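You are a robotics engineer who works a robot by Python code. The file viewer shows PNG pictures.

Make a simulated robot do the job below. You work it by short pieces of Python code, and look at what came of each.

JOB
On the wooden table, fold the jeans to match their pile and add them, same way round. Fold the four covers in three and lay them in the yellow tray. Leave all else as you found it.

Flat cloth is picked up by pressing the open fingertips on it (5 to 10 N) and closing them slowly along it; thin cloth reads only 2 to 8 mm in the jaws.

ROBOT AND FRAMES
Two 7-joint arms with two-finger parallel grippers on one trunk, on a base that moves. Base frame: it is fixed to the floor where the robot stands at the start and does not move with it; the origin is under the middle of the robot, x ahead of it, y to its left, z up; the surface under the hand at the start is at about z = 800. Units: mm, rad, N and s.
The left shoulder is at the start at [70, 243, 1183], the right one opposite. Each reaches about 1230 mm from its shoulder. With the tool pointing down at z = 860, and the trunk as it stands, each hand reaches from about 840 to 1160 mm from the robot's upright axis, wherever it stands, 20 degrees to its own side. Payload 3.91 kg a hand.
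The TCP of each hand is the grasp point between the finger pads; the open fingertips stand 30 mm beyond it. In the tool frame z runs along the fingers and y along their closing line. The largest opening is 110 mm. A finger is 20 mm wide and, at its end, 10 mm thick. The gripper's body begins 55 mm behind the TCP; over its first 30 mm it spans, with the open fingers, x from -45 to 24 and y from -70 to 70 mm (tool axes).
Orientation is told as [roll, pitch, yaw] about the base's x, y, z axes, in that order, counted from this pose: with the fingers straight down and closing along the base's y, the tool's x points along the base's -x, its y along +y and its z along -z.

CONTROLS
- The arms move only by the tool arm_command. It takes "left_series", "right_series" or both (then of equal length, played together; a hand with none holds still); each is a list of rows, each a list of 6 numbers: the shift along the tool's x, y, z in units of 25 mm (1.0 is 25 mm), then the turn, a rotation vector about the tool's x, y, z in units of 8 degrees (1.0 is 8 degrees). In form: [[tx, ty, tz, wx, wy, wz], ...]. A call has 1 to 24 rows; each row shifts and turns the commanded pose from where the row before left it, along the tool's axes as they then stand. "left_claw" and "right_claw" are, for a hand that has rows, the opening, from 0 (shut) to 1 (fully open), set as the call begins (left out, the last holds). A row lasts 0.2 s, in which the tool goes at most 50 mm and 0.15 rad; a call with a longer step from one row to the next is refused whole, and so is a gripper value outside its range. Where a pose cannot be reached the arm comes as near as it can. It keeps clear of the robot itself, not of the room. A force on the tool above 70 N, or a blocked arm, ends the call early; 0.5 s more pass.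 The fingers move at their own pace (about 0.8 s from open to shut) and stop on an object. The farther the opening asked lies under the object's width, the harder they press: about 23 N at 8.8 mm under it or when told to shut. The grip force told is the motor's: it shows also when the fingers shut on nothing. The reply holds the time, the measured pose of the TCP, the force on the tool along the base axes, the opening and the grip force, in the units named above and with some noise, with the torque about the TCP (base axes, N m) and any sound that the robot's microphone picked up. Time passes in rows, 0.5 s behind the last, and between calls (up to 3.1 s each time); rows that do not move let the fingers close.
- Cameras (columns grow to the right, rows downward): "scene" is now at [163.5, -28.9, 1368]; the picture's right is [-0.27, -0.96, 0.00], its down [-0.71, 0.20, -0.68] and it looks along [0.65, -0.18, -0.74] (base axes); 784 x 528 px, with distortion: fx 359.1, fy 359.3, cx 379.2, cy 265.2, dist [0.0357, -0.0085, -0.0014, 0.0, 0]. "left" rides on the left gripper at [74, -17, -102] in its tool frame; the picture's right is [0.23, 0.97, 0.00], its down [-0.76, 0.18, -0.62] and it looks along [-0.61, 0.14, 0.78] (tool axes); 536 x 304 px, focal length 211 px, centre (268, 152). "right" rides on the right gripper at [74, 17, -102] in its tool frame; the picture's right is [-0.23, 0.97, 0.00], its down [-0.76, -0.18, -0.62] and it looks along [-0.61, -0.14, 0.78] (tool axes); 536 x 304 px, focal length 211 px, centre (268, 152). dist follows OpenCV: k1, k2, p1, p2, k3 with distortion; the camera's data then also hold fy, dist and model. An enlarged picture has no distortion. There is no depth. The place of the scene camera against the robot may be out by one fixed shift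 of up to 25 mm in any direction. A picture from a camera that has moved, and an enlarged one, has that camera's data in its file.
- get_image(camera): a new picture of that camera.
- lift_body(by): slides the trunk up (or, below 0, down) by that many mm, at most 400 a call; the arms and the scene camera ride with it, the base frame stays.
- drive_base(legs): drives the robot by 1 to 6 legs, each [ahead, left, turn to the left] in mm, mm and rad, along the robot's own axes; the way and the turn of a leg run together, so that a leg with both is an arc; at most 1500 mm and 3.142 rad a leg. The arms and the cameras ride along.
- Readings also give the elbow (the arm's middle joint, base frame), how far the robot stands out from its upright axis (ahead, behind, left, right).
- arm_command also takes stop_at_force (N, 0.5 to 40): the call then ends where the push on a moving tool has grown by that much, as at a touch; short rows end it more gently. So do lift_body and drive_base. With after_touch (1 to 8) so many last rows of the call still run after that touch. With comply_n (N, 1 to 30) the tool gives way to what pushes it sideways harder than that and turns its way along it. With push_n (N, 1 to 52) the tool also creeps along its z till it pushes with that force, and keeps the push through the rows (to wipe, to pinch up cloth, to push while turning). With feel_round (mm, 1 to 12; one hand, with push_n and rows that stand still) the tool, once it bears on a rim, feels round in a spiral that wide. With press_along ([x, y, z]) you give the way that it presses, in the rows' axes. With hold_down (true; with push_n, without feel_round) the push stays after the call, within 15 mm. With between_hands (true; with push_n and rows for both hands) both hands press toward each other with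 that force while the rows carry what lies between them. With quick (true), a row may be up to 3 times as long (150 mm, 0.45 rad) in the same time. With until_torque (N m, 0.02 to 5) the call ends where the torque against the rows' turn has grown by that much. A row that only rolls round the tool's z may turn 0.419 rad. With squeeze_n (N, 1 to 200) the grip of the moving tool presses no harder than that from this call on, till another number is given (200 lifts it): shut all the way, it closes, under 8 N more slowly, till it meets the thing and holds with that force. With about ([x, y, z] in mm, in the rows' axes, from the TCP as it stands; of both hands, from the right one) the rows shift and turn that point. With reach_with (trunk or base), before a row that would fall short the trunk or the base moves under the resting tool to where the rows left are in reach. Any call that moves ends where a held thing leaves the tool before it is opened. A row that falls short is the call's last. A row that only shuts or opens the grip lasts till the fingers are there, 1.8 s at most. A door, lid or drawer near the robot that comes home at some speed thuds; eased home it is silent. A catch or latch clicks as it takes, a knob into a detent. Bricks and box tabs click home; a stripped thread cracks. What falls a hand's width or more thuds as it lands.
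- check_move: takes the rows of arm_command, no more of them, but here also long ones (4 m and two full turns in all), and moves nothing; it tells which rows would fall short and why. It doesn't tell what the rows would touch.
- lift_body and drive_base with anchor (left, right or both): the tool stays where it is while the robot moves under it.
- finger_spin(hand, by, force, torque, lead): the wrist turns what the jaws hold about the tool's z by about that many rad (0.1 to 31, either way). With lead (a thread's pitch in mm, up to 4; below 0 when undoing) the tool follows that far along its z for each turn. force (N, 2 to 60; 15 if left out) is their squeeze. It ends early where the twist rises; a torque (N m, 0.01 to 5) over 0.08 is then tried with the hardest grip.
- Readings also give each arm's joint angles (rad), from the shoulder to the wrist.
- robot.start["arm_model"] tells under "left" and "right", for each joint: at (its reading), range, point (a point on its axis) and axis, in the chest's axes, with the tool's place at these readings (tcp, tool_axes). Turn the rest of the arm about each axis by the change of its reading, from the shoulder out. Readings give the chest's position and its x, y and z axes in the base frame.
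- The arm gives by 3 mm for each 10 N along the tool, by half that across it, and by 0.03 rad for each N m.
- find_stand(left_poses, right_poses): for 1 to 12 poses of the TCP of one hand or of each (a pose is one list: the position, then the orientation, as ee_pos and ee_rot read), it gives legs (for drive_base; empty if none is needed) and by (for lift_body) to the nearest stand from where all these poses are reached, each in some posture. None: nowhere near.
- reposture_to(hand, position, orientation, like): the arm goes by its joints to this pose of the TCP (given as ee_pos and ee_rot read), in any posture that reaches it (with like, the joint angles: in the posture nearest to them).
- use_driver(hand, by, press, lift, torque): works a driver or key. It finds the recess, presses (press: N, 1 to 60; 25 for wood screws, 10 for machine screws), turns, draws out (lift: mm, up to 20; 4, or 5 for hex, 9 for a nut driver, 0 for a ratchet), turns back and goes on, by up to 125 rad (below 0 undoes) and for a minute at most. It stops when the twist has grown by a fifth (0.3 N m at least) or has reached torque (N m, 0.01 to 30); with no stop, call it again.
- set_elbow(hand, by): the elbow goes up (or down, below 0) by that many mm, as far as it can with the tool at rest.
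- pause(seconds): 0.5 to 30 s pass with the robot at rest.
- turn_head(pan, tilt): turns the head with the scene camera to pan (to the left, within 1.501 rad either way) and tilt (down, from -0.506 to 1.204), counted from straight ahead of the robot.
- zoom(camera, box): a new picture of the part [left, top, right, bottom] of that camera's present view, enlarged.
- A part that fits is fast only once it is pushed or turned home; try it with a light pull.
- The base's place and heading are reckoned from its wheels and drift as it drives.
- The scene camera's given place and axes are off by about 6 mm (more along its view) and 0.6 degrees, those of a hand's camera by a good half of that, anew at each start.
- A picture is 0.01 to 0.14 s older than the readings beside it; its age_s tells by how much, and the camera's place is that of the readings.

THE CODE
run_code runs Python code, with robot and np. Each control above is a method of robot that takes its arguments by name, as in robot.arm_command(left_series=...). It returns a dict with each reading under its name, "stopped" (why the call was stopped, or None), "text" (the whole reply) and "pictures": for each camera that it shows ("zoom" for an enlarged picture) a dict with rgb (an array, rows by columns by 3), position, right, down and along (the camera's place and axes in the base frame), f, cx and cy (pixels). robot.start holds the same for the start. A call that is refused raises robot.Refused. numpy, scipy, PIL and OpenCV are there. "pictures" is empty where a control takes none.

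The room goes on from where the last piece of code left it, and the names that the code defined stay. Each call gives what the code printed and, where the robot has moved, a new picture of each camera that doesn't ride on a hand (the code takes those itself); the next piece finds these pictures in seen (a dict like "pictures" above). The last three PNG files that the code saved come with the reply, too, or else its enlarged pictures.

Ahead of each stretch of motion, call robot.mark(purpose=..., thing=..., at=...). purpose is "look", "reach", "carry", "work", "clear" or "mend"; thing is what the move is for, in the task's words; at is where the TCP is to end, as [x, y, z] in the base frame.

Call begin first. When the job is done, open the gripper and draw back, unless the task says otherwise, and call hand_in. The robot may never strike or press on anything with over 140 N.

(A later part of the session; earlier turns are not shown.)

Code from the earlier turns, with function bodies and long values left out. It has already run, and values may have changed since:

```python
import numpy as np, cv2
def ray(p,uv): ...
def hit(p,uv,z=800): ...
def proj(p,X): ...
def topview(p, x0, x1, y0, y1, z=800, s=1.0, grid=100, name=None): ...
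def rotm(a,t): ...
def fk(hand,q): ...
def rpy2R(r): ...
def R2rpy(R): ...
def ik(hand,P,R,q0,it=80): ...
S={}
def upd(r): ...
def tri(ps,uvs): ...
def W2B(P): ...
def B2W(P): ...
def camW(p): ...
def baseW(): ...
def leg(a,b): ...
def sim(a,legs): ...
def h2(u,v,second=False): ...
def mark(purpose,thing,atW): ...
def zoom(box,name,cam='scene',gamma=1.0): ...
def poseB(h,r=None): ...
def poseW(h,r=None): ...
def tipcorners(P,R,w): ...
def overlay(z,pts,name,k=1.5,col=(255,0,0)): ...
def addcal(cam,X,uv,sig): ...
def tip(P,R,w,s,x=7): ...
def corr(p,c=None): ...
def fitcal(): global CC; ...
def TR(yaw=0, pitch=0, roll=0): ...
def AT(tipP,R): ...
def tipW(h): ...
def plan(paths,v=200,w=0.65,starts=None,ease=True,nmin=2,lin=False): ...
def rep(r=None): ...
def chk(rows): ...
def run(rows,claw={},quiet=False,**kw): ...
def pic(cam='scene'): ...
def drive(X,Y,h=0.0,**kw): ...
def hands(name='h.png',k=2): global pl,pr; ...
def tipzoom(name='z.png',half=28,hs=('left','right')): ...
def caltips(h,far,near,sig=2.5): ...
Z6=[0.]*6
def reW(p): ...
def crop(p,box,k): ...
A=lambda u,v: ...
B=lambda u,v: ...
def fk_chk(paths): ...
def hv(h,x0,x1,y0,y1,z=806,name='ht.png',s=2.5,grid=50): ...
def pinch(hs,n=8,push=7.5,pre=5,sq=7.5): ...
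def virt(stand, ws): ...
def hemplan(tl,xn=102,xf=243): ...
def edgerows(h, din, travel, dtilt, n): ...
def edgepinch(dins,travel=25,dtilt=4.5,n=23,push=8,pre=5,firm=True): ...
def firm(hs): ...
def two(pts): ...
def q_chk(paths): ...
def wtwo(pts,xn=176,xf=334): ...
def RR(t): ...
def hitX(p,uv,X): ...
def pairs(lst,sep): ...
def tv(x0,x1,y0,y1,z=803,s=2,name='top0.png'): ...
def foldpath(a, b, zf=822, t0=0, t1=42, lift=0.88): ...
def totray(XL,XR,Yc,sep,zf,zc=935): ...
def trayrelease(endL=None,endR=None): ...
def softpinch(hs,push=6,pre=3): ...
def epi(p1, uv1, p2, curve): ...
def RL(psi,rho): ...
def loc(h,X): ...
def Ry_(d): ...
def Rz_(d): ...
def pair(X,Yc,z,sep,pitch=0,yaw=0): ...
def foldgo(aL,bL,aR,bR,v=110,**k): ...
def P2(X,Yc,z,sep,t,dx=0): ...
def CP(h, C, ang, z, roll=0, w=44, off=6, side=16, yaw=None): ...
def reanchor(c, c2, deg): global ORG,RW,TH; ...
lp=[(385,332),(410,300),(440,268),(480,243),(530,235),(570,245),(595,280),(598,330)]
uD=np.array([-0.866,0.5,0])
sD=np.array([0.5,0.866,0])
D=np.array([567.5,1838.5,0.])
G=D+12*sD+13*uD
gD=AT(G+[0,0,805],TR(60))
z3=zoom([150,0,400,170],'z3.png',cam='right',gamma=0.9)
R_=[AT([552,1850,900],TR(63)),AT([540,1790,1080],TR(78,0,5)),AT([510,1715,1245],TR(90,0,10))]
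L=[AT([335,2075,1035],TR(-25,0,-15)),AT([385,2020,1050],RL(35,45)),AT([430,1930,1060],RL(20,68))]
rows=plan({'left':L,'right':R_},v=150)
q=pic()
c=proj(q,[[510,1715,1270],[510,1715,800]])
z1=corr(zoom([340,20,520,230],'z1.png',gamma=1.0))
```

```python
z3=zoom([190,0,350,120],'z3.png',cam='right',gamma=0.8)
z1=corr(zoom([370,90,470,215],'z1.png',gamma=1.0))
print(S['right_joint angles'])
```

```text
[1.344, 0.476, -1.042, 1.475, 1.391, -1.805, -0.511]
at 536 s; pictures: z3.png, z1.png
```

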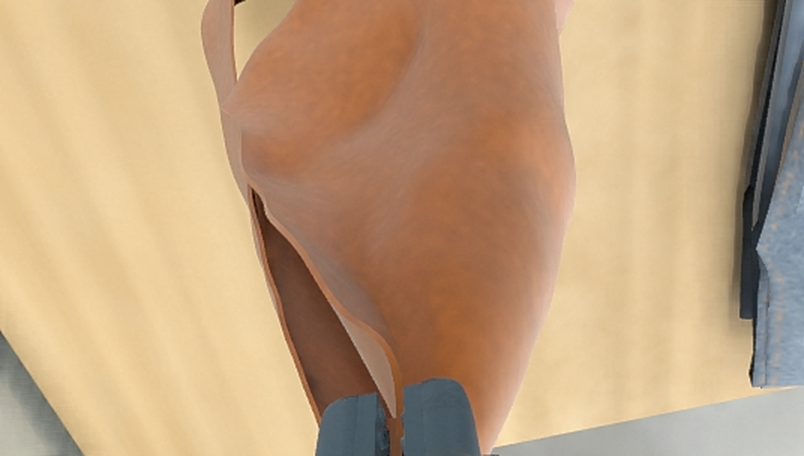

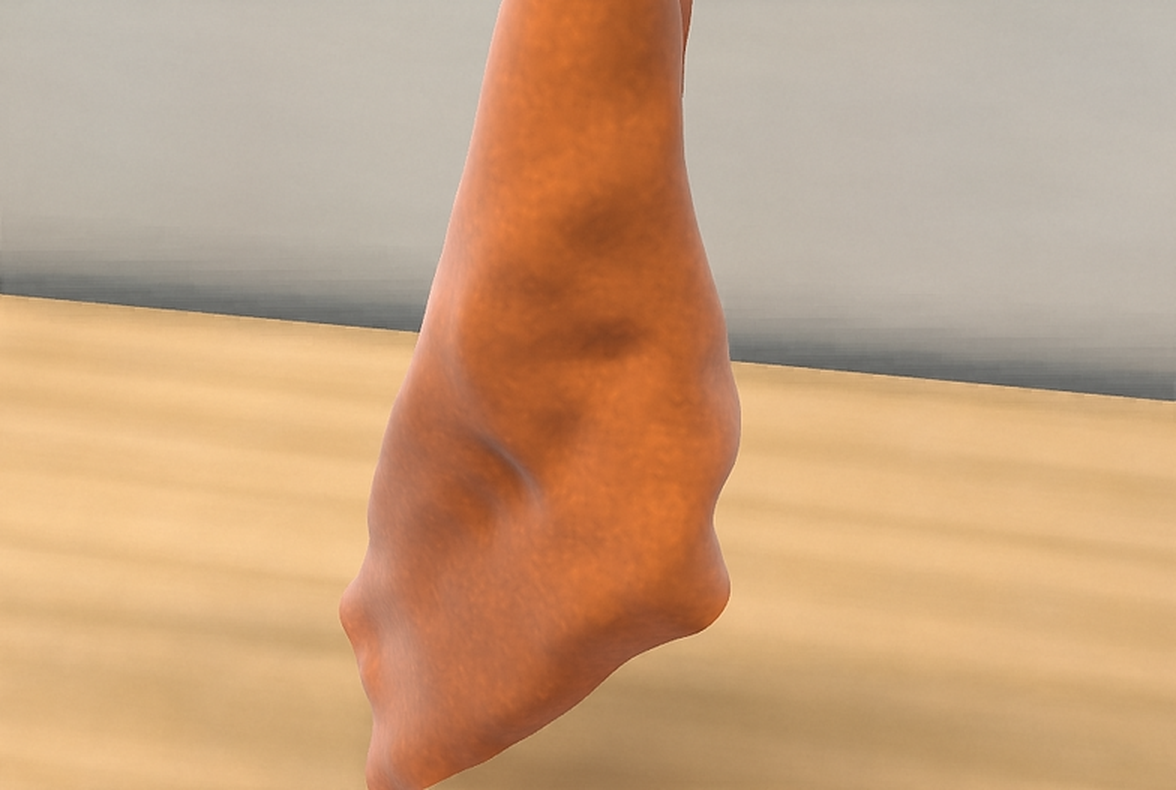

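```python
T=tipW('right'); print(T, z3['position'])
for uv in [(225,110),(270,215),(300,0),(205,30),(235,0),(250,200),(575,170)]:
    print(uv,[tuple(hit(z3,[B(*uv)],z)[0].round()) for z in (1150,1050,1000,950,900)])
z2=zoom([150,0,400,190],'z2.png',cam='left',gamma=0.9)
print('tri bottom right',[tuple(hitX(z1,[B(728,600)],x)[0].round()) for x in (430,470,510)])
```

```text
[ 508.08847515 1712.36724106 1241.73760637] [ 490.19877437 1617.08115551 1359.1       ]
(225, 110) [(np.float64(537.0), np.float64(1675.0), np.float64(1150.0)), (np.float64(559.0), np.float64(1702.0), np.float64(1050.0)), (np.float64(571.0), np.float64(1716.0), np.float64(1000.0)), (np.float64(582.0), np.float64(1730.0), np.float64(950.0)), (np.float64(593.0), np.float64(1743.0), np.float64(900.0))]
(270, 215) [(np.float64(535.0), np.float64(1700.0), np.float64(1150.0)), (np.float64(557.0), np.float64(1740.0), np.float64(1050.0)), (np.float64(567.0), np.float64(1760.0), np.float64(1000.0)), (np.float64(578.0), np.float64(1780.0), np.float64(950.0)), (np.float64(589.0), np.float64(1800.0), np.float64(900.0))]
(300, 0) [(np.float64(513.0), np.float64(1658.0), np.float64(1150.0)), (np.float64(524.0), np.float64(1678.0), np.float64(1050.0)), (np.float64(530.0), np.float64(1688.0), np.float64(1000.0)), (np.float64(535.0), np.float64(1698.0), np.float64(950.0)), (np.float64(541.0), np.float64(1708.0), np.float64(900.0))]
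(205, 30) [(np.float64(535.0), np.float64(1659.0), np.float64(1150.0)), (np.float64(557.0), np.float64(1678.0), np.float64(1050.0)), (np.float64(567.0), np.float64(1688.0), np.float64(1000.0)), (np.float64(578.0), np.float64(1698.0), np.float64(950.0)), (np.float64(589.0), np.float64(1708.0), np.float64(900.0))]
(235, 0) [(np.float64(527.0), np.float64(1655.0), np.float64(1150.0)), (np.float64(544.0), np.float64(1673.0), np.float64(1050.0)), (np.float64(553.0), np.float64(1682.0), np.float64(1000.0)), (np.float64(562.0), np.float64(1691.0), np.float64(950.0)), (np.float64(570.0), np.float64(1700.0), np.float64(900.0))]
(250, 200) [(np.float64(539.0), np.float64(1696.0), np.float64(1150.0)), (np.float64(562.0), np.float64(1733.0), np.float64(1050.0)), (np.float64(574.0), np.float64(1752.0), np.float64(1000.0)), (np.float64(585.0), np.float64(1771.0), np.float64(950.0)), (np.float64(597.0), np.float64(1789.0), np.float64(900.0))]
(575, 170) [(np.float64(457.0), np.float64(1708.0), np.float64(1150.0)), (np.float64(442.0), np.float64(1752.0), np.float64(1050.0)), (np.float64(434.0), np.float64(1774.0), np.float64(1000.0)), (np.float64(426.0), np.float64(1796.0), np.float64(950.0)), (np.float64(418.0), np.float64(1818.0), np.float64(900.0))]
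tri bottom right [(np.float64(430.0), np.float64(1659.0), np.float64(986.0)), (np.float64(470.0), np.float64(1656.0), np.float64(951.0)), (np.float64(510.0), np.float64(1653.0), np.float64(917.0))]
at 536 s; pictures: z2.png
```

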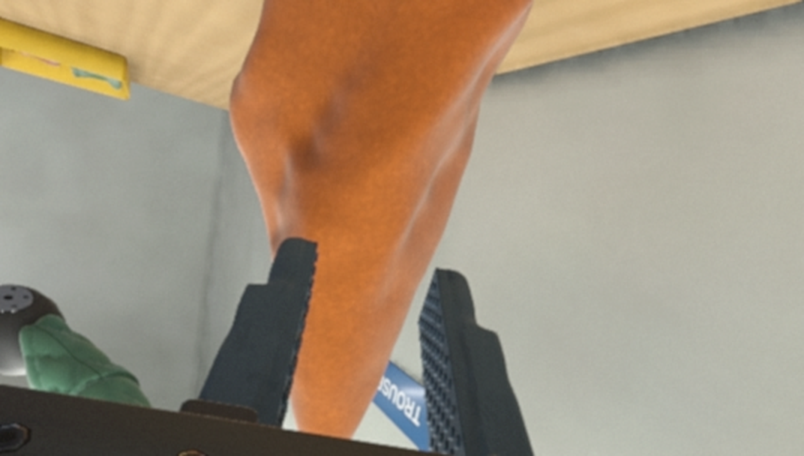

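```python
R_=[AT([508,1712,1265],TR(155,0,3)),AT([505,1705,1290],TR(218))]
L=[AT([460,1935,1025],RL(10,69)),AT([490,1935,985],RL(0,70))]
mark('reach','orange cover',L[-1][0])
rows=plan({'left':L,'right':R_},v=120,w=0.55)
if 'every row' in chk(rows): run(rows)
print(S['right_joint angles'])
upd(robot.pause(seconds=6))
z1=corr(zoom([330,10,520,220],'z1.png',gamma=1.0))
hands()
```

```text
22 rows: every row is in reach
L tip [ 489.8 1934.6  985.1] rpy [ -0.4 -69.9 -89.7] F [-0.8 -1.   0. ] w 33.1 g 0.0 elb [-2.000e+00  2.257e+03  1.146e+03]
R tip [ 504.7 1704.9 1290.1] rpy [-3.000e-01  1.000e-01 -1.417e+02] F [ 0.2  0.  -0.6] w 3.1 g 11.1 elb [ 229. 1288. 1403.]
t 541.1 stopped None ["left joints allow a turn about the tool's z of: [1.396, -4.712]", "right joints allow a turn about the tool's z of: [5.76, -0.175]", 'stops so far: 1']
[1.593, 0.49, -1.34, 1.438, 1.553, -1.801, -2.724]
at 547 s; pictures: scene, z1.png, h.png
```

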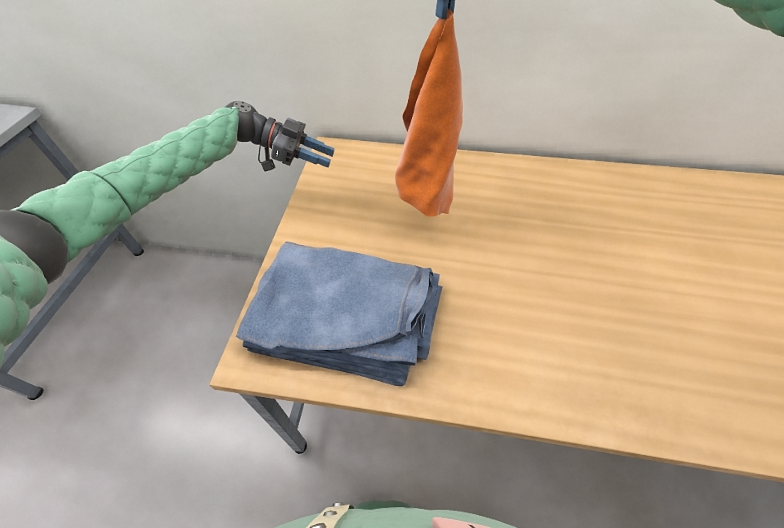

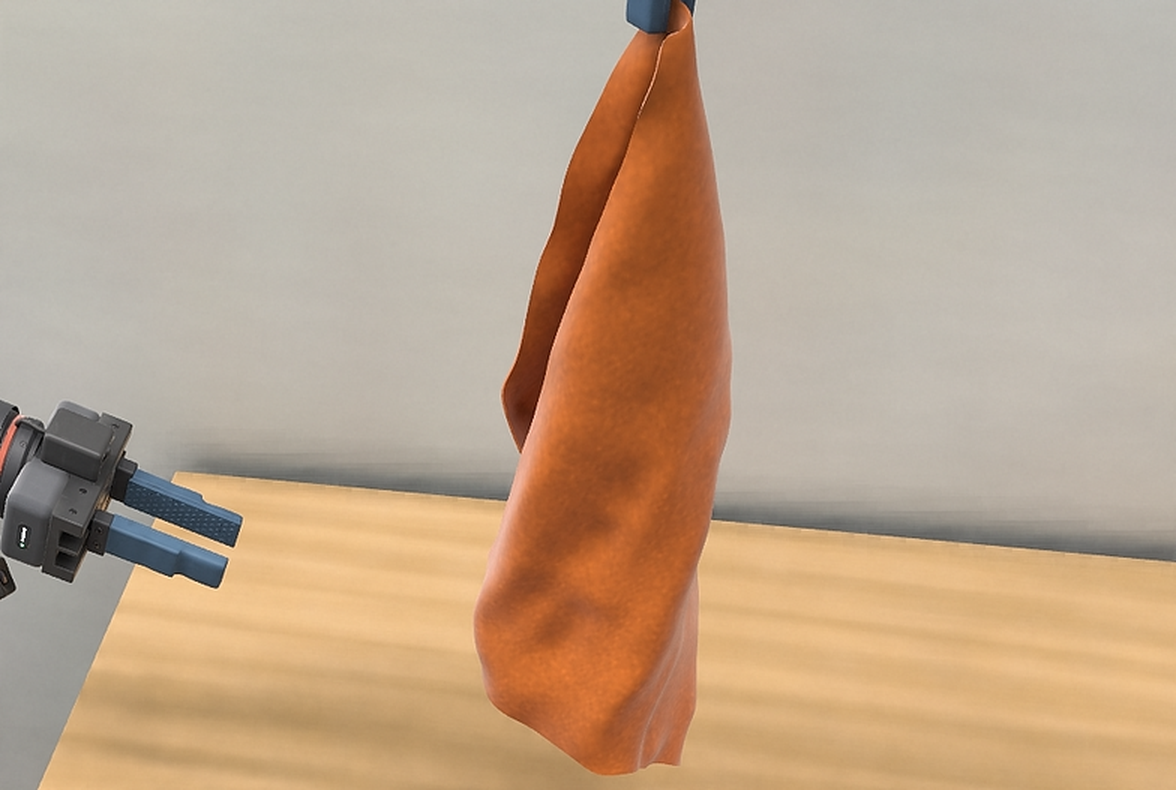

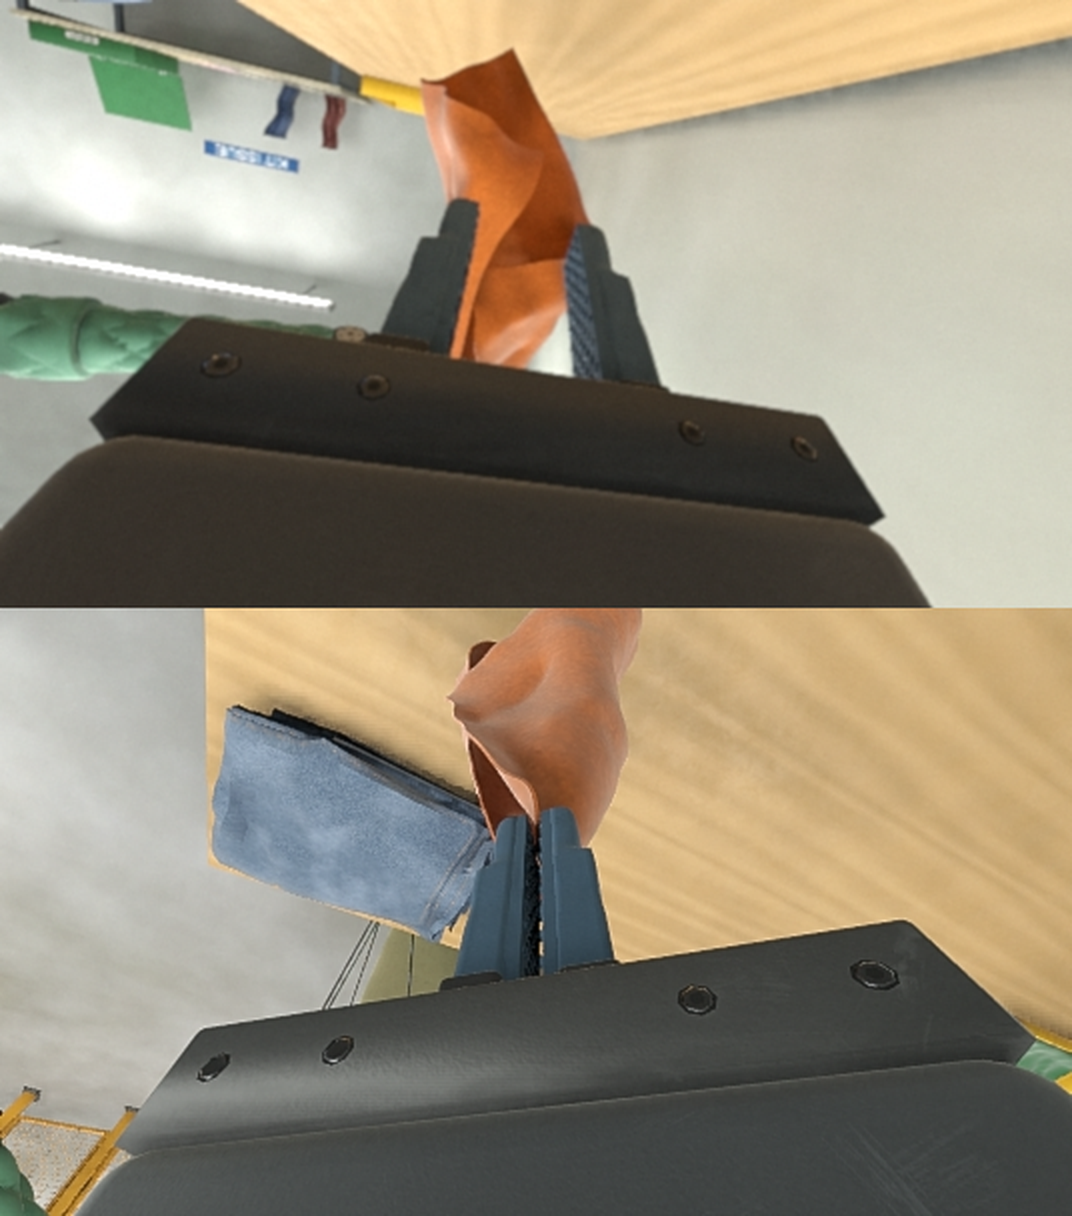

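```python
z2=zoom([190,15,320,190],'z2.png',cam='left',gamma=0.9)
z1=corr(zoom([375,80,475,220],'z1.png',gamma=1.0))
z3=zoom([205,0,335,115],'z3.png',cam='right',gamma=0.8)
```

```text
at 547 s; pictures: z2.png, z1.png, z3.png
```

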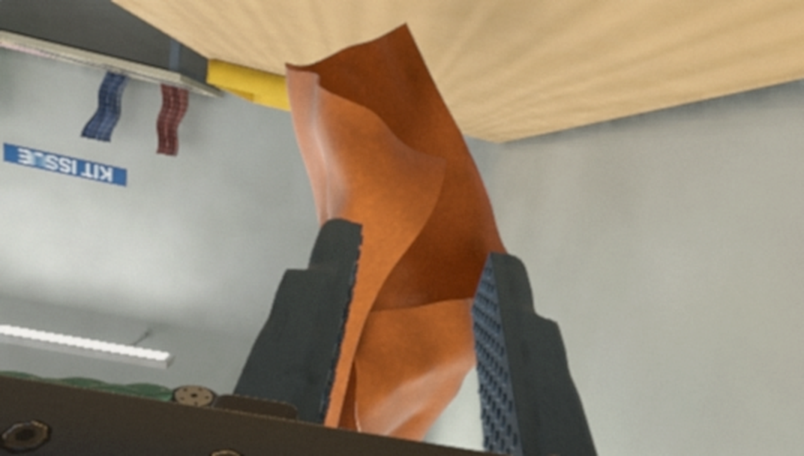

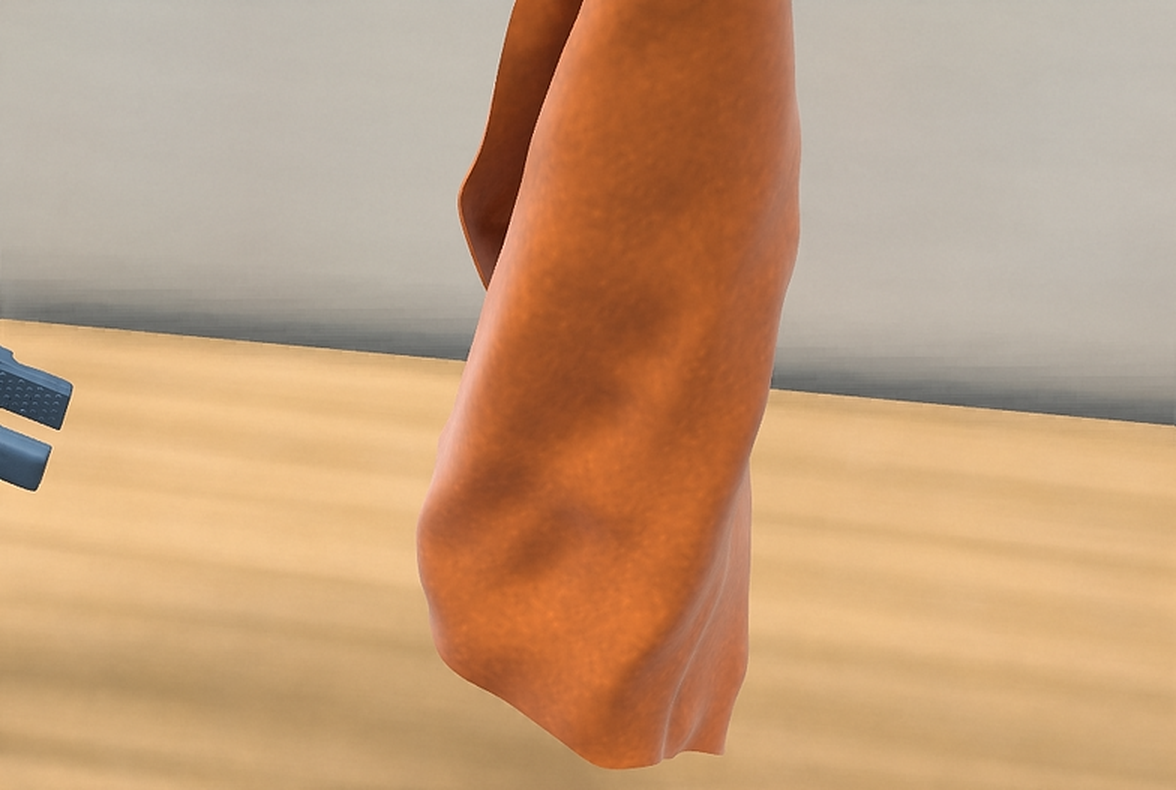

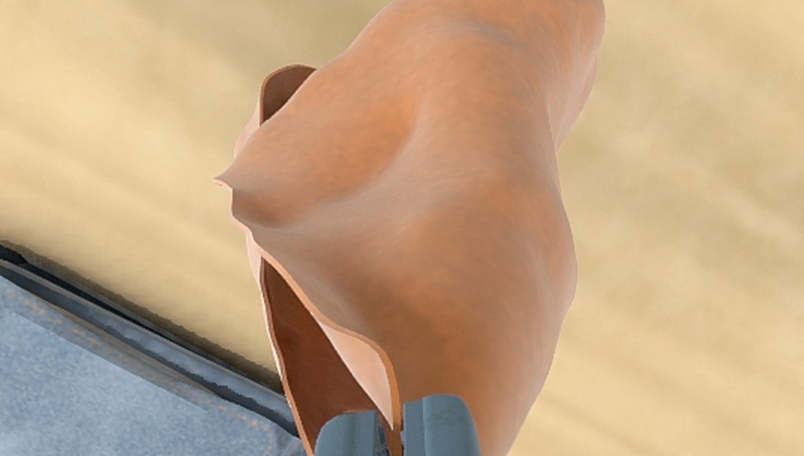

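```python
qe=[(300,440),(262,270),(250,230),(245,180),(260,122),(263,85),(285,68),(315,68),(345,75)]
for uv in [(345,400),(362,325),(385,280),(420,232),(440,195),(445,160)]: print('Q',uv,epi(z2,uv,z3,qe))
print('Q corner ray',[tuple(int(v) for v in hit(z2,[B(445,160)],z)[0]) for z in (920,930,940,950,960)])
sil=[(487,290),(445,430),(418,530),(425,590),(440,660),(500,700),(600,768),(660,762),(725,753)]
for uv in [(375,110),(320,85),(287,65),(407,25),(325,200)]: print('bot',uv,epi(z2,uv,z1,sil))
pe=[(515,0),(490,120),(460,200),(470,250),(487,290)]
for uv in [(216,180),(233,215),(255,240),(300,295)]: print('P',uv,epi(z3,uv,z1,pe), epi(z3,uv,z2,[(357,430),(357,370),(365,325),(372,310),(420,305),(470,298)]))
```

```text
Q (345, 400) (array([ 471., 1743., 1111.]), 0.0, array([259., 260.]))
Q (362, 325) (array([ 473., 1757., 1054.]), 0.0, array([247., 197.]))
Q (385, 280) (array([ 481., 1763., 1023.]), 0.2, array([251., 156.]))
Q (420, 232) (array([ 495., 1768.,  991.]), 0.0, array([262., 103.]))
Q (440, 195) (array([ 502., 1769.,  969.]), 0.0, array([270.,  80.]))
Q (445, 160) (array([ 501., 1769.,  951.]), 0.0, array([273.,  77.]))
Q corner ray [(577, 904, 920), (552, 1185, 930), (527, 1466, 940), (502, 1746, 950), (477, 2027, 960)]
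bot (375, 110) (array([ 459., 1763.,  934.]), 0.0, array([431., 619.]))
bot (320, 85) (array([ 425., 1733.,  926.]), 0.1, array([492., 695.]))
bot (287, 65) (array([ 397., 1684.,  915.]), 1.5, array([599., 767.]))
bot (407, 25) (array([ 467., 1734.,  885.]), 0.0, array([492., 695.]))
bot (325, 200) (array([ 441., 1767.,  985.]), 0.1, array([421., 555.]))
P (216, 180) (array([ 491., 1764., 1115.]), 1.0, array([461., 198.])) (array([ 475., 1770., 1057.]), 0.0, array([363., 337.]))
P (233, 215) (array([ 491., 1754., 1145.]), 0.0, array([489., 124.])) (array([ 478., 1757., 1099.]), 0.0, array([357., 394.]))
P (255, 240) (array([ 470., 1748., 1091.]), 0.9, array([487., 290.])) (array([ 482., 1746., 1129.]), 0.0, array([357., 428.]))
P (300, 295) (array([ 493., 1738., 1190.]), 9.9, array([515.,   0.])) (array([ 480., 1726., 1141.]), 3.4, array([357., 430.]))
at 547 s; pictures: none, as the robot has not moved
```

```python
R=RL(-32,73); Cq=np.array([488,1767,951.]); pre=Cq+[0,0,12]-60*R[:,2]
fin=Cq+[0,0,12]+24*R[:,2]
Rr=AT([505,1705,1290],TR(229))
print(pre.round(),q_chk({'left':[AT(pre,R),AT(fin,R)],'right':[Rr,Rr]}))
mark('reach','orange cover',AT(pre,R)[0])
rows=plan({'left':[AT([520,1880,985],RL(-18,72)),AT(pre,R)],'right':[AT([505,1705,1290],TR(224)),Rr]},v=100,w=0.45)
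if 'every row' in chk(rows): run(rows,claw={'left':0.42})
upd(robot.pause(seconds=3))
z2=zoom([150,0,380,190],'z2.png',cam='left',gamma=0.9)
z1=corr(zoom([350,80,475,220],'z1.png',gamma=1.0))
z3=zoom([150,0,335,130],'z3.png',cam='right',gamma=0.8)
```

```text
[ 518. 1816.  981.] OK
8 rows: every row is in reach
L tip [ 518.1 1814.6  980.9] rpy [-1.000e-01 -7.290e+01 -1.222e+02] F [-0.9 -0.5  0. ] w 46.2 g 0.0 elb [ 135. 2039. 1183.]
R tip [ 504.6 1705.2 1290. ] rpy [-1.000e-01  1.000e-01 -1.309e+02] F [ 0.   0.3 -0.5] w 3.1 g 11.6 elb [ 229. 1290. 1401.]
t 549.9 stopped None ["left joints allow a turn about the tool's z of: [0.873, -5.061]", "right joints allow a turn about the tool's z of: [5.934, 0.0]", 'stops so far: 1']
at 554 s; pictures: scene, z2.png, z1.png, z3.png
```

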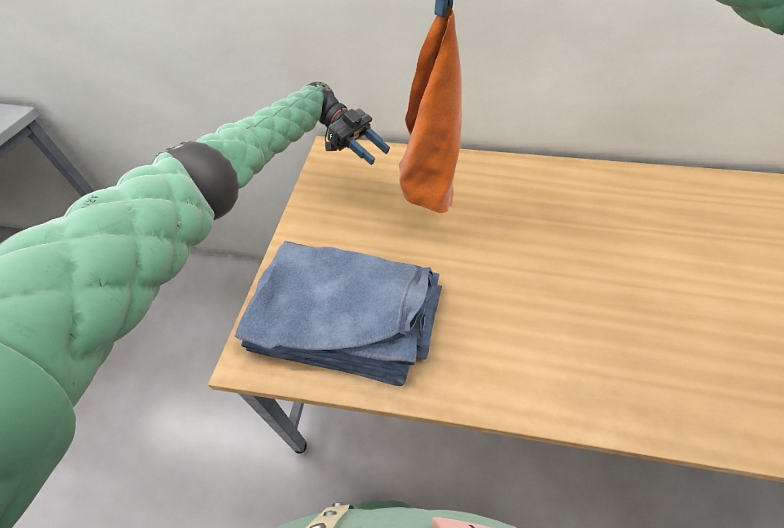

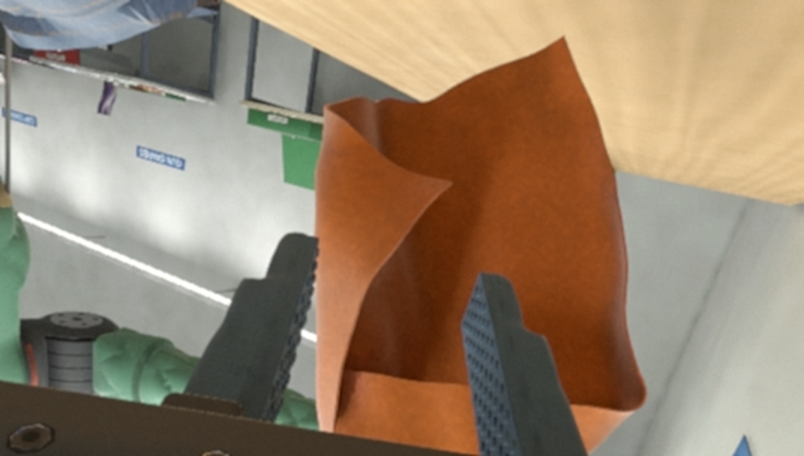

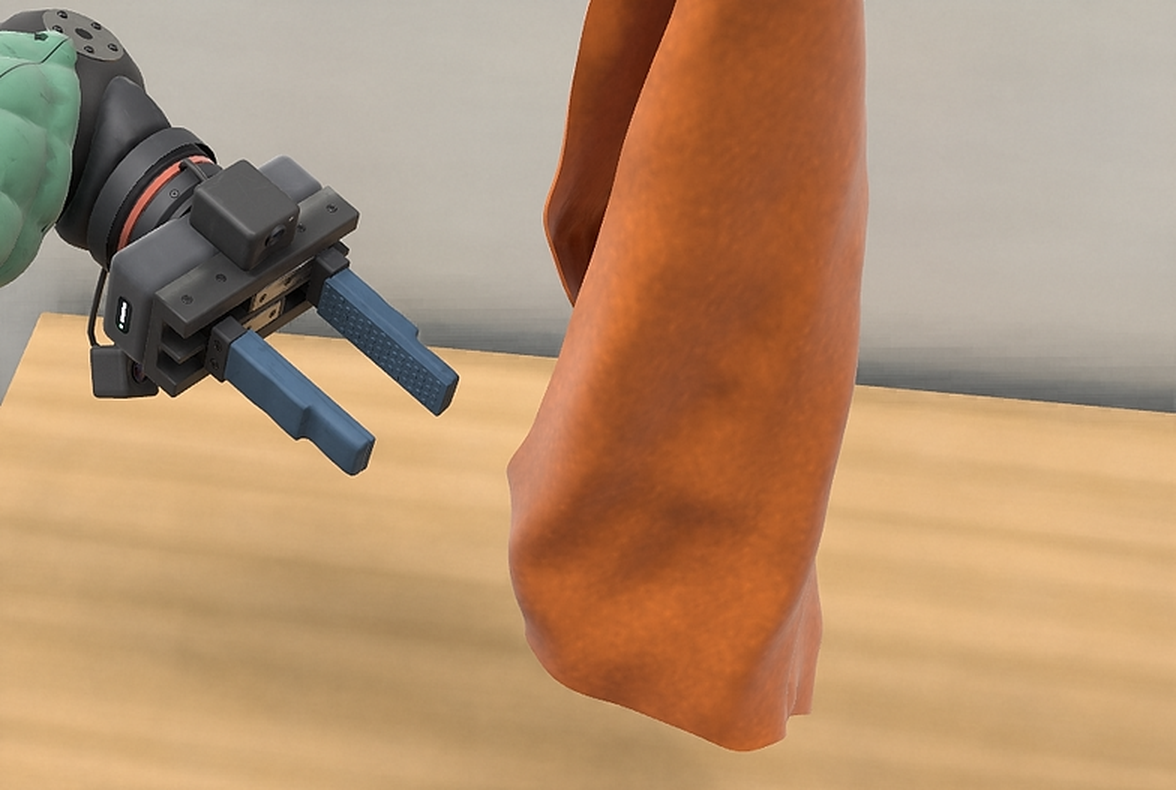

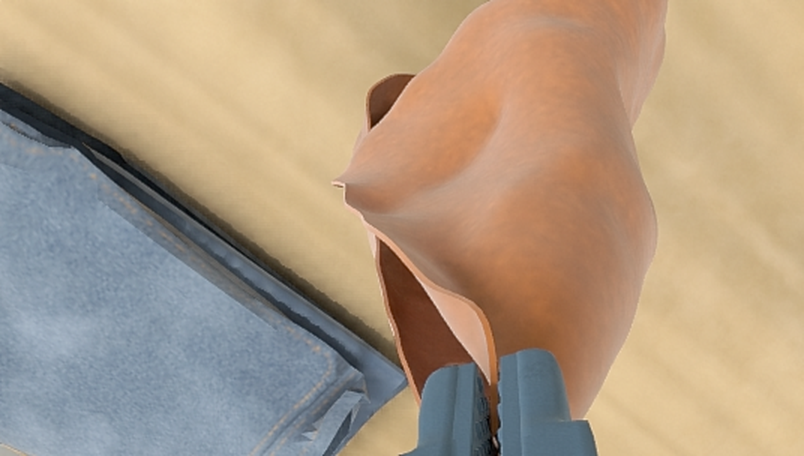

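```python
qe=[(380,260),(362,200),(362,160),(368,125),(368,95),(390,76),(415,75),(450,82)]
for uv in [(345,370),(365,292),(400,245),(430,205),(452,183)]:
    r=epi(z2,uv,z3,qe); print('Q',uv,r,loc('left',r[0]))
sil=[(570,305),(508,470),(510,560),(527,640),(560,682),(640,710),(740,750)]
for uv in [(410,170),(375,150),(345,120),(327,105)]:
    r=epi(z2,uv,z1,sil); print('bot',uv,r,loc('left',r[0]))
d=ray(z2,[B(452,183)])[0]; d/=np.linalg.norm(d); o=z2['position']
print([(t,(o+d*t).round(),int(np.linalg.norm(o+d*t-tipW('right')))) for t in (150,170,190,210)])
```

```text
Q (345, 370) (array([ 463., 1751., 1045.]), 0.0, array([362., 172.])) [-85.8 -12.5  60.7]
Q (365, 292) (array([ 470., 1759., 1002.]), 0.0, array([367., 129.])) [-41.6 -10.8  63.3]
Q (400, 245) (array([ 486., 1764.,  977.]), 0.0, array([379.,  85.])) [-14.    0.   58.4]
Q (430, 205) (array([ 492., 1759.,  960.]), 0.0, array([398.,  76.])) [ 2.   7.8 64.4]
Q (452, 183) (array([ 496., 1753.,  950.]), 0.1, array([414.,  75.])) [10.7 14.4 70.2]
bot (410, 170) (array([ 482., 1762.,  949.]), 0.1, array([510., 554.])) [11.7 -2.3 70.3]
bot (375, 150) (array([ 461., 1756.,  945.]), 0.1, array([518., 595.])) [ 10.7 -16.8  87.1]
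bot (345, 120) (array([ 433., 1741.,  935.]), 0.0, array([543., 661.])) [ 12.1 -32.5 116.5]
bot (327, 105) (array([ 420., 1735.,  932.]), 3.4, array([559., 681.])) [ 11.5 -40.2 128.8]
[(150, array([ 522., 1811.,  950.]), 356), (170, array([ 514., 1793.,  950.]), 351), (190, array([ 506., 1774.,  950.]), 346), (210, array([ 498., 1756.,  950.]), 343)]
at 554 s; pictures: none, as the robot has not moved
```

```python
P,R=poseW('left'); T=tipW('left')
fin=T+R@np.array([-5,-2,88.])
mark('reach','orange cover',AT(fin,R)[0])
rows=plan({'left':[AT(fin,R)]},v=80)
if 'every row' in chk(rows): run(rows,claw={'left':0.48})
z2=zoom([150,0,380,190],'z2.png',cam='left',gamma=0.9)
z1=corr(zoom([350,80,475,220],'z1.png',gamma=1.0))
z3=zoom([150,0,335,130],'z3.png',cam='right',gamma=0.8)
```

```text
7 rows: every row is in reach
L tip [ 471.2 1745.1  959.2] rpy [  -0.3  -72.9 -121.9] F [-0.7 -1.   0.4] w 53.2 g 0.0 elb [ 107. 2075. 1144.]
R tip [ 504.9 1705.6 1289.7] rpy [-1.000e-01  1.000e-01 -1.309e+02] F [-0.1  0.4 -0.6] w 3.1 g 11.7 elb [ 229. 1290. 1405.]
t 556.2 stopped None ["left joints allow a turn about the tool's z of: [1.222, -4.887]", 'stops so far: 1']
at 557 s; pictures: scene, z2.png, z1.png, z3.png
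```

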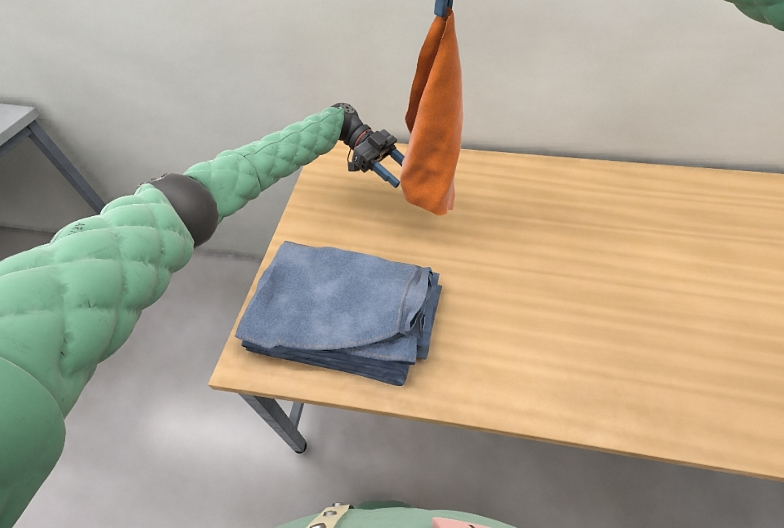

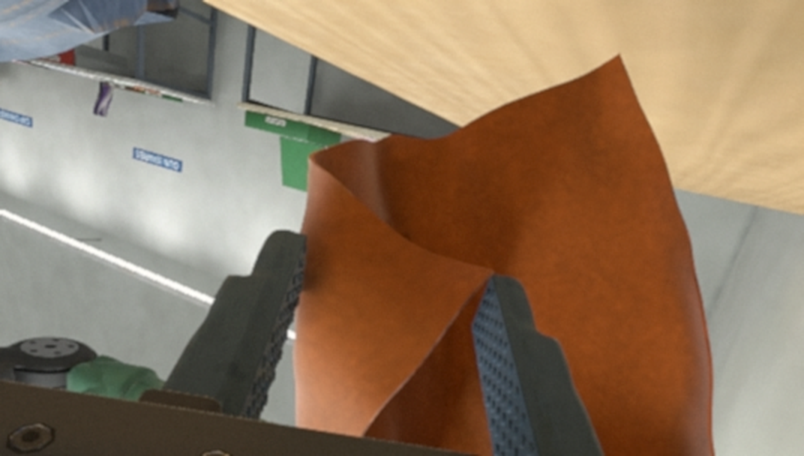

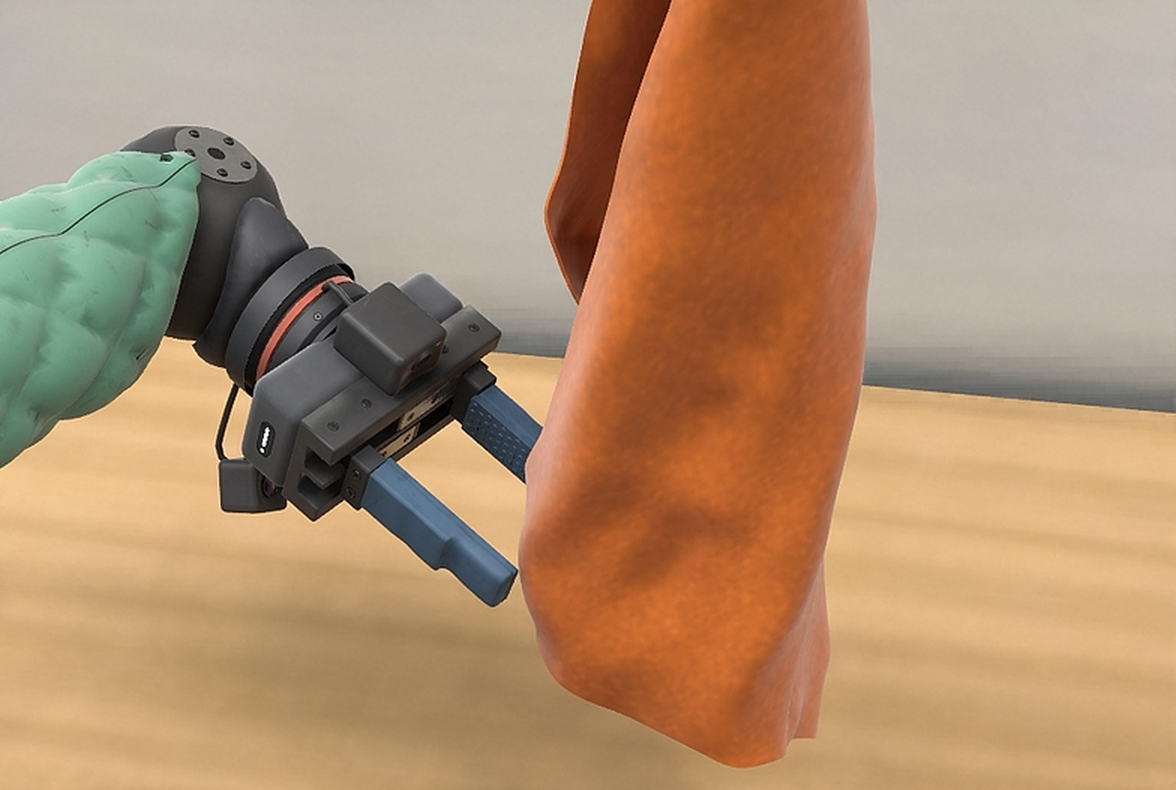

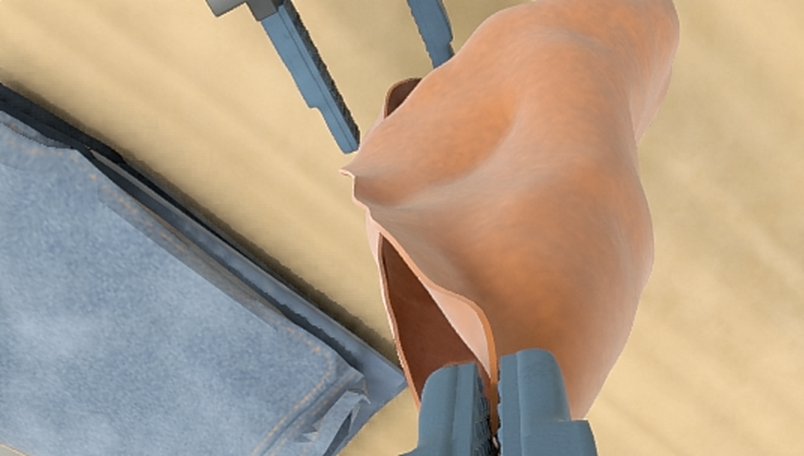

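```python
def cross_rays(o1,d1,o2,d2):
    A_=np.stack([d1,-d2],1); t=np.linalg.lstsq(A_,o2-o1,rcond=None)[0]; a,b=o1+d1*t[0],o2+d2*t[1]; return (a+b)/2,np.linalg.norm(a-b)
d2=ray(z2,[B(495,273)])[0]; d2/=np.linalg.norm(d2)
Cq,e=cross_rays(np.array(o),d,np.array(z2['position']),d2); print(Cq.round(),e,loc('left',Cq))
qe=[(380,260),(368,200),(372,140),(383,118),(385,97),(400,81),(420,78),(460,85)]
for uv in [(368,430),(400,390),(440,340),(470,298),(495,273)]:
    r=epi(z2,uv,z3,qe); print('Q',uv,r,loc('left',r[0]))
T=tipW('left'); R=poseW('left')[1]; w=S['left_width']
print([(proj(z3,[T+s*R[:,1]*w/2])[0]*1.5).round() for s in(1,-1)])
```

```text
[ 493. 1740.  949.] 3.3152329537925165 [11.9 20.6 -4. ]
Q (368, 430) (array([ 473., 1755., 1003.]), 0.0, array([376., 131.])) [-39.1  -3.8 -21.8]
Q (400, 390) (array([ 482., 1758.,  984.]), 0.0, array([384., 105.])) [-18.8   2.2 -23.2]
Q (440, 340) (array([ 489., 1758.,  966.]), 0.1, array([396.,  86.])) [ -0.5   8.2 -21.5]
Q (470, 298) (array([ 493., 1754.,  954.]), 0.0, array([408.,  80.])) [ 10.6  13.7 -16.8]
Q (495, 273) (array([ 497., 1750.,  946.]), 0.0, array([419.,  78.])) [ 17.8  19.2 -13.2]
[array([442., 109.]), array([357., 149.])]
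at 557 s; pictures: none, as the robot has not moved
```

```python
fin=T+R@np.array([3,1,8.])
mark('reach','orange cover',AT(fin,R)[0])
rows=plan({'left':[AT(fin,R)]},v=40,nmin=2)
run({'left':rows['left']+[Z6]*4},claw={'left':0},squeeze_n=12)
z2=zoom([150,0,380,190],'z2.png',cam='left',gamma=0.9)
z1=corr(zoom([350,80,475,220],'z1.png',gamma=1.0))
z3=zoom([150,0,335,130],'z3.png',cam='right',gamma=0.8)
```

```text
L tip [ 468.8 1738.2  953.8] rpy [   0.4  -72.6 -122.3] F [-1.3 -1.   0.5] w 10.3 g 0.1 elb [ 105. 2074. 1140.]
R tip [ 505.  1705.6 1289.6] rpy [-1.000e-01  1.000e-01 -1.309e+02] F [-0.1  0.3 -0.6] w 3.1 g 11.3 elb [ 229. 1290. 1405.]
t 559.3 stopped None ['left_mean force: [-0.53, 1.23, 0.22]', 'right_mean force: [0.28, -0.07, -0.52]', "left joints allow a turn about the tool's z of: [1.222, -4.887]", 'stops so far: 1']
at 560 s; pictures: scene, z2.png, z1.png, z3.png
```

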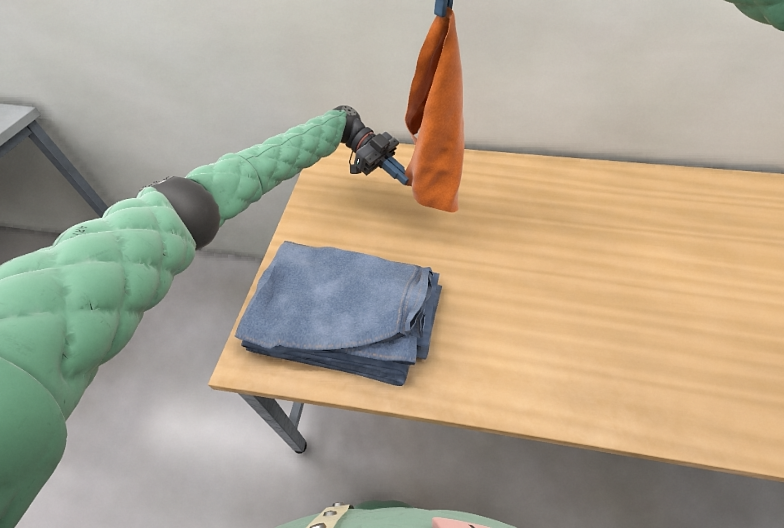

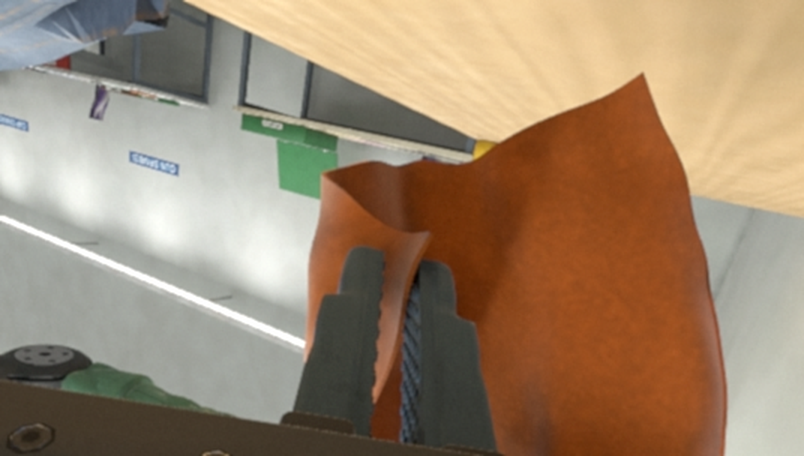

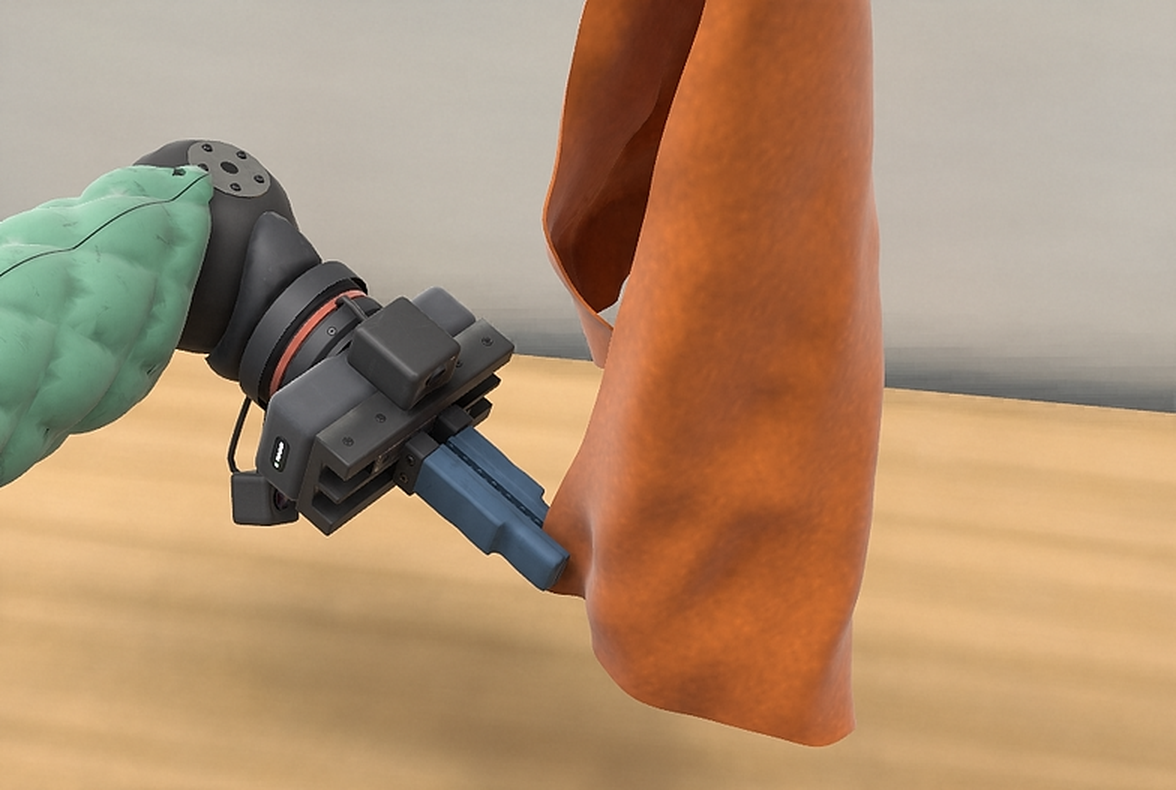

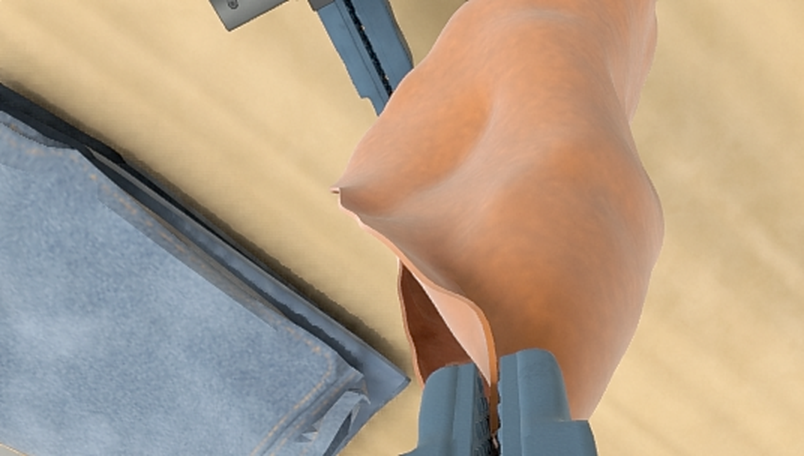

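```python
run({'left':[Z6]},claw={'left':0},squeeze_n=12)
z2=zoom([210,70,330,170],'z2.png',cam='left',gamma=0.9)
z1=corr(zoom([385,155,435,200],'z1.png',gamma=1.0))
```

```text
L tip [ 468.4 1738.5  953.6] rpy [  -0.5  -72.8 -121.6] F [-1.1 -0.7  0.1] w 2.1 g 11.7 elb [ 104. 2074. 1139.]
R tip [ 504.9 1705.5 1289.6] rpy [-1.000e-01  1.000e-01 -1.309e+02] F [ 0.   0.3 -0.6] w 3.1 g 11.0 elb [ 229. 1290. 1405.]
t 561.7 stopped None ['left_mean force: [-0.42, 1.28, 0.1]', 'right_mean force: [0.25, -0.06, -0.5]', "left joints allow a turn about the tool's z of: [1.222, -4.887]", 'stops so far: 1']
at 562 s; pictures: scene, z2.png, z1.png
```

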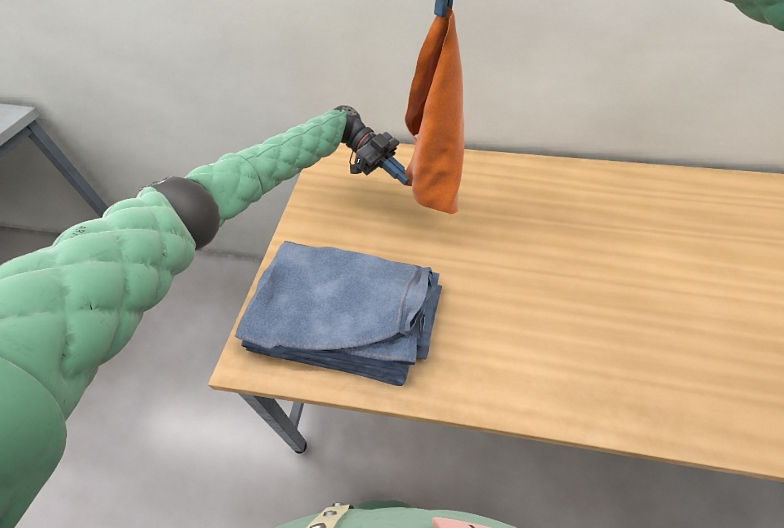

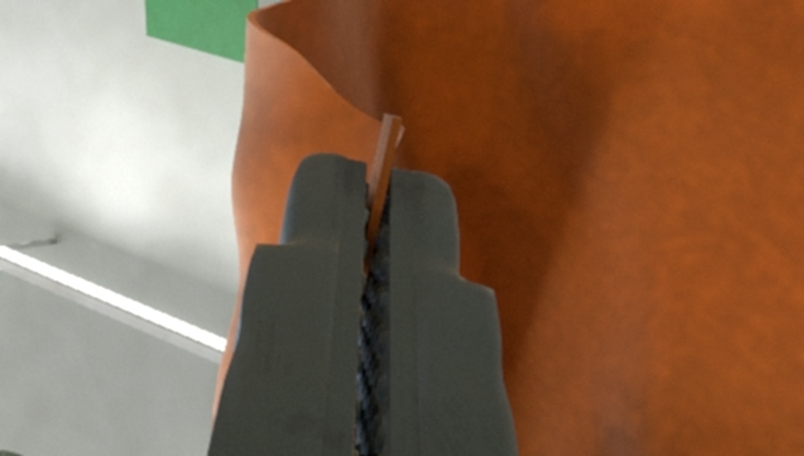

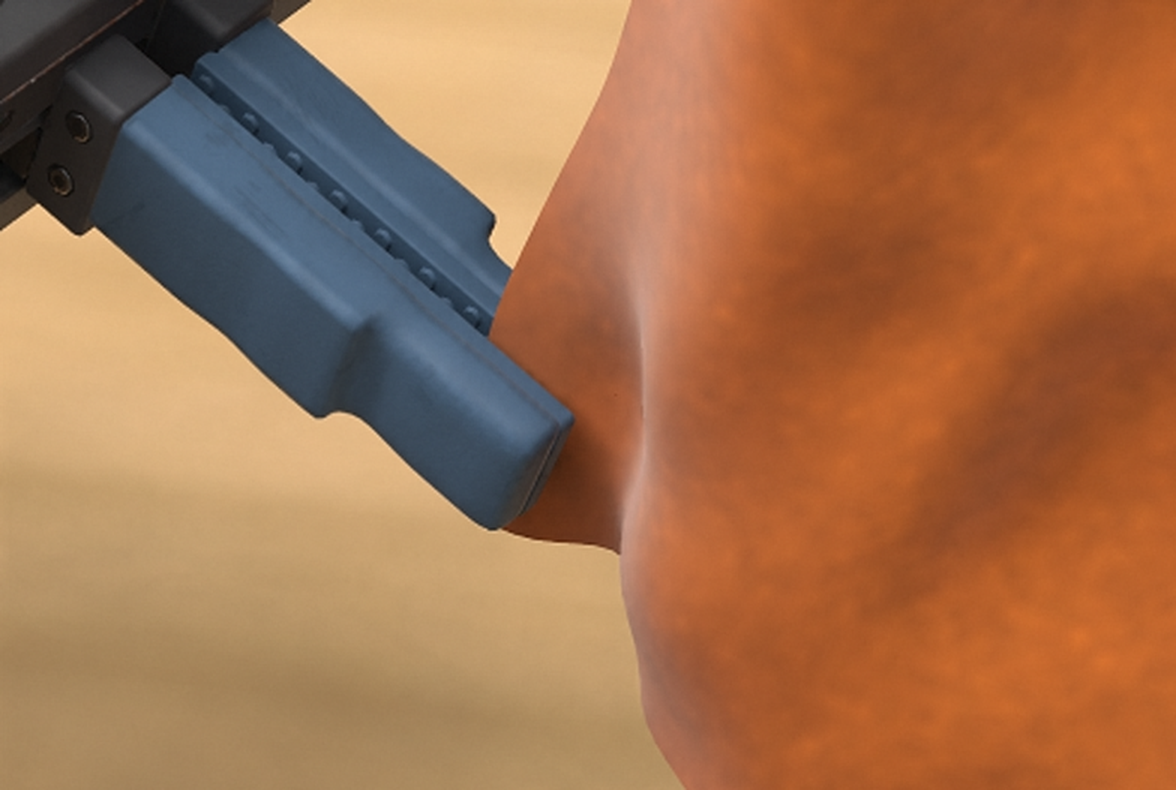

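```python
mark('carry','orange cover',[490,540,1320])
drive(-398,625,0)
print(tipW('left').round(),tipW('right').round())
q=pic(); topview(q,-100,900,-100,1200,z=800.5,s=0.9,grid=100,name='top0.png');
```

```text
base [-3.95344e+02  6.17783e+02 -1.80000e-02] None ['stops so far: 1']
[465. 547. 954.] [ 496.  508. 1290.]
at 568 s; pictures: scene, top0.png
```

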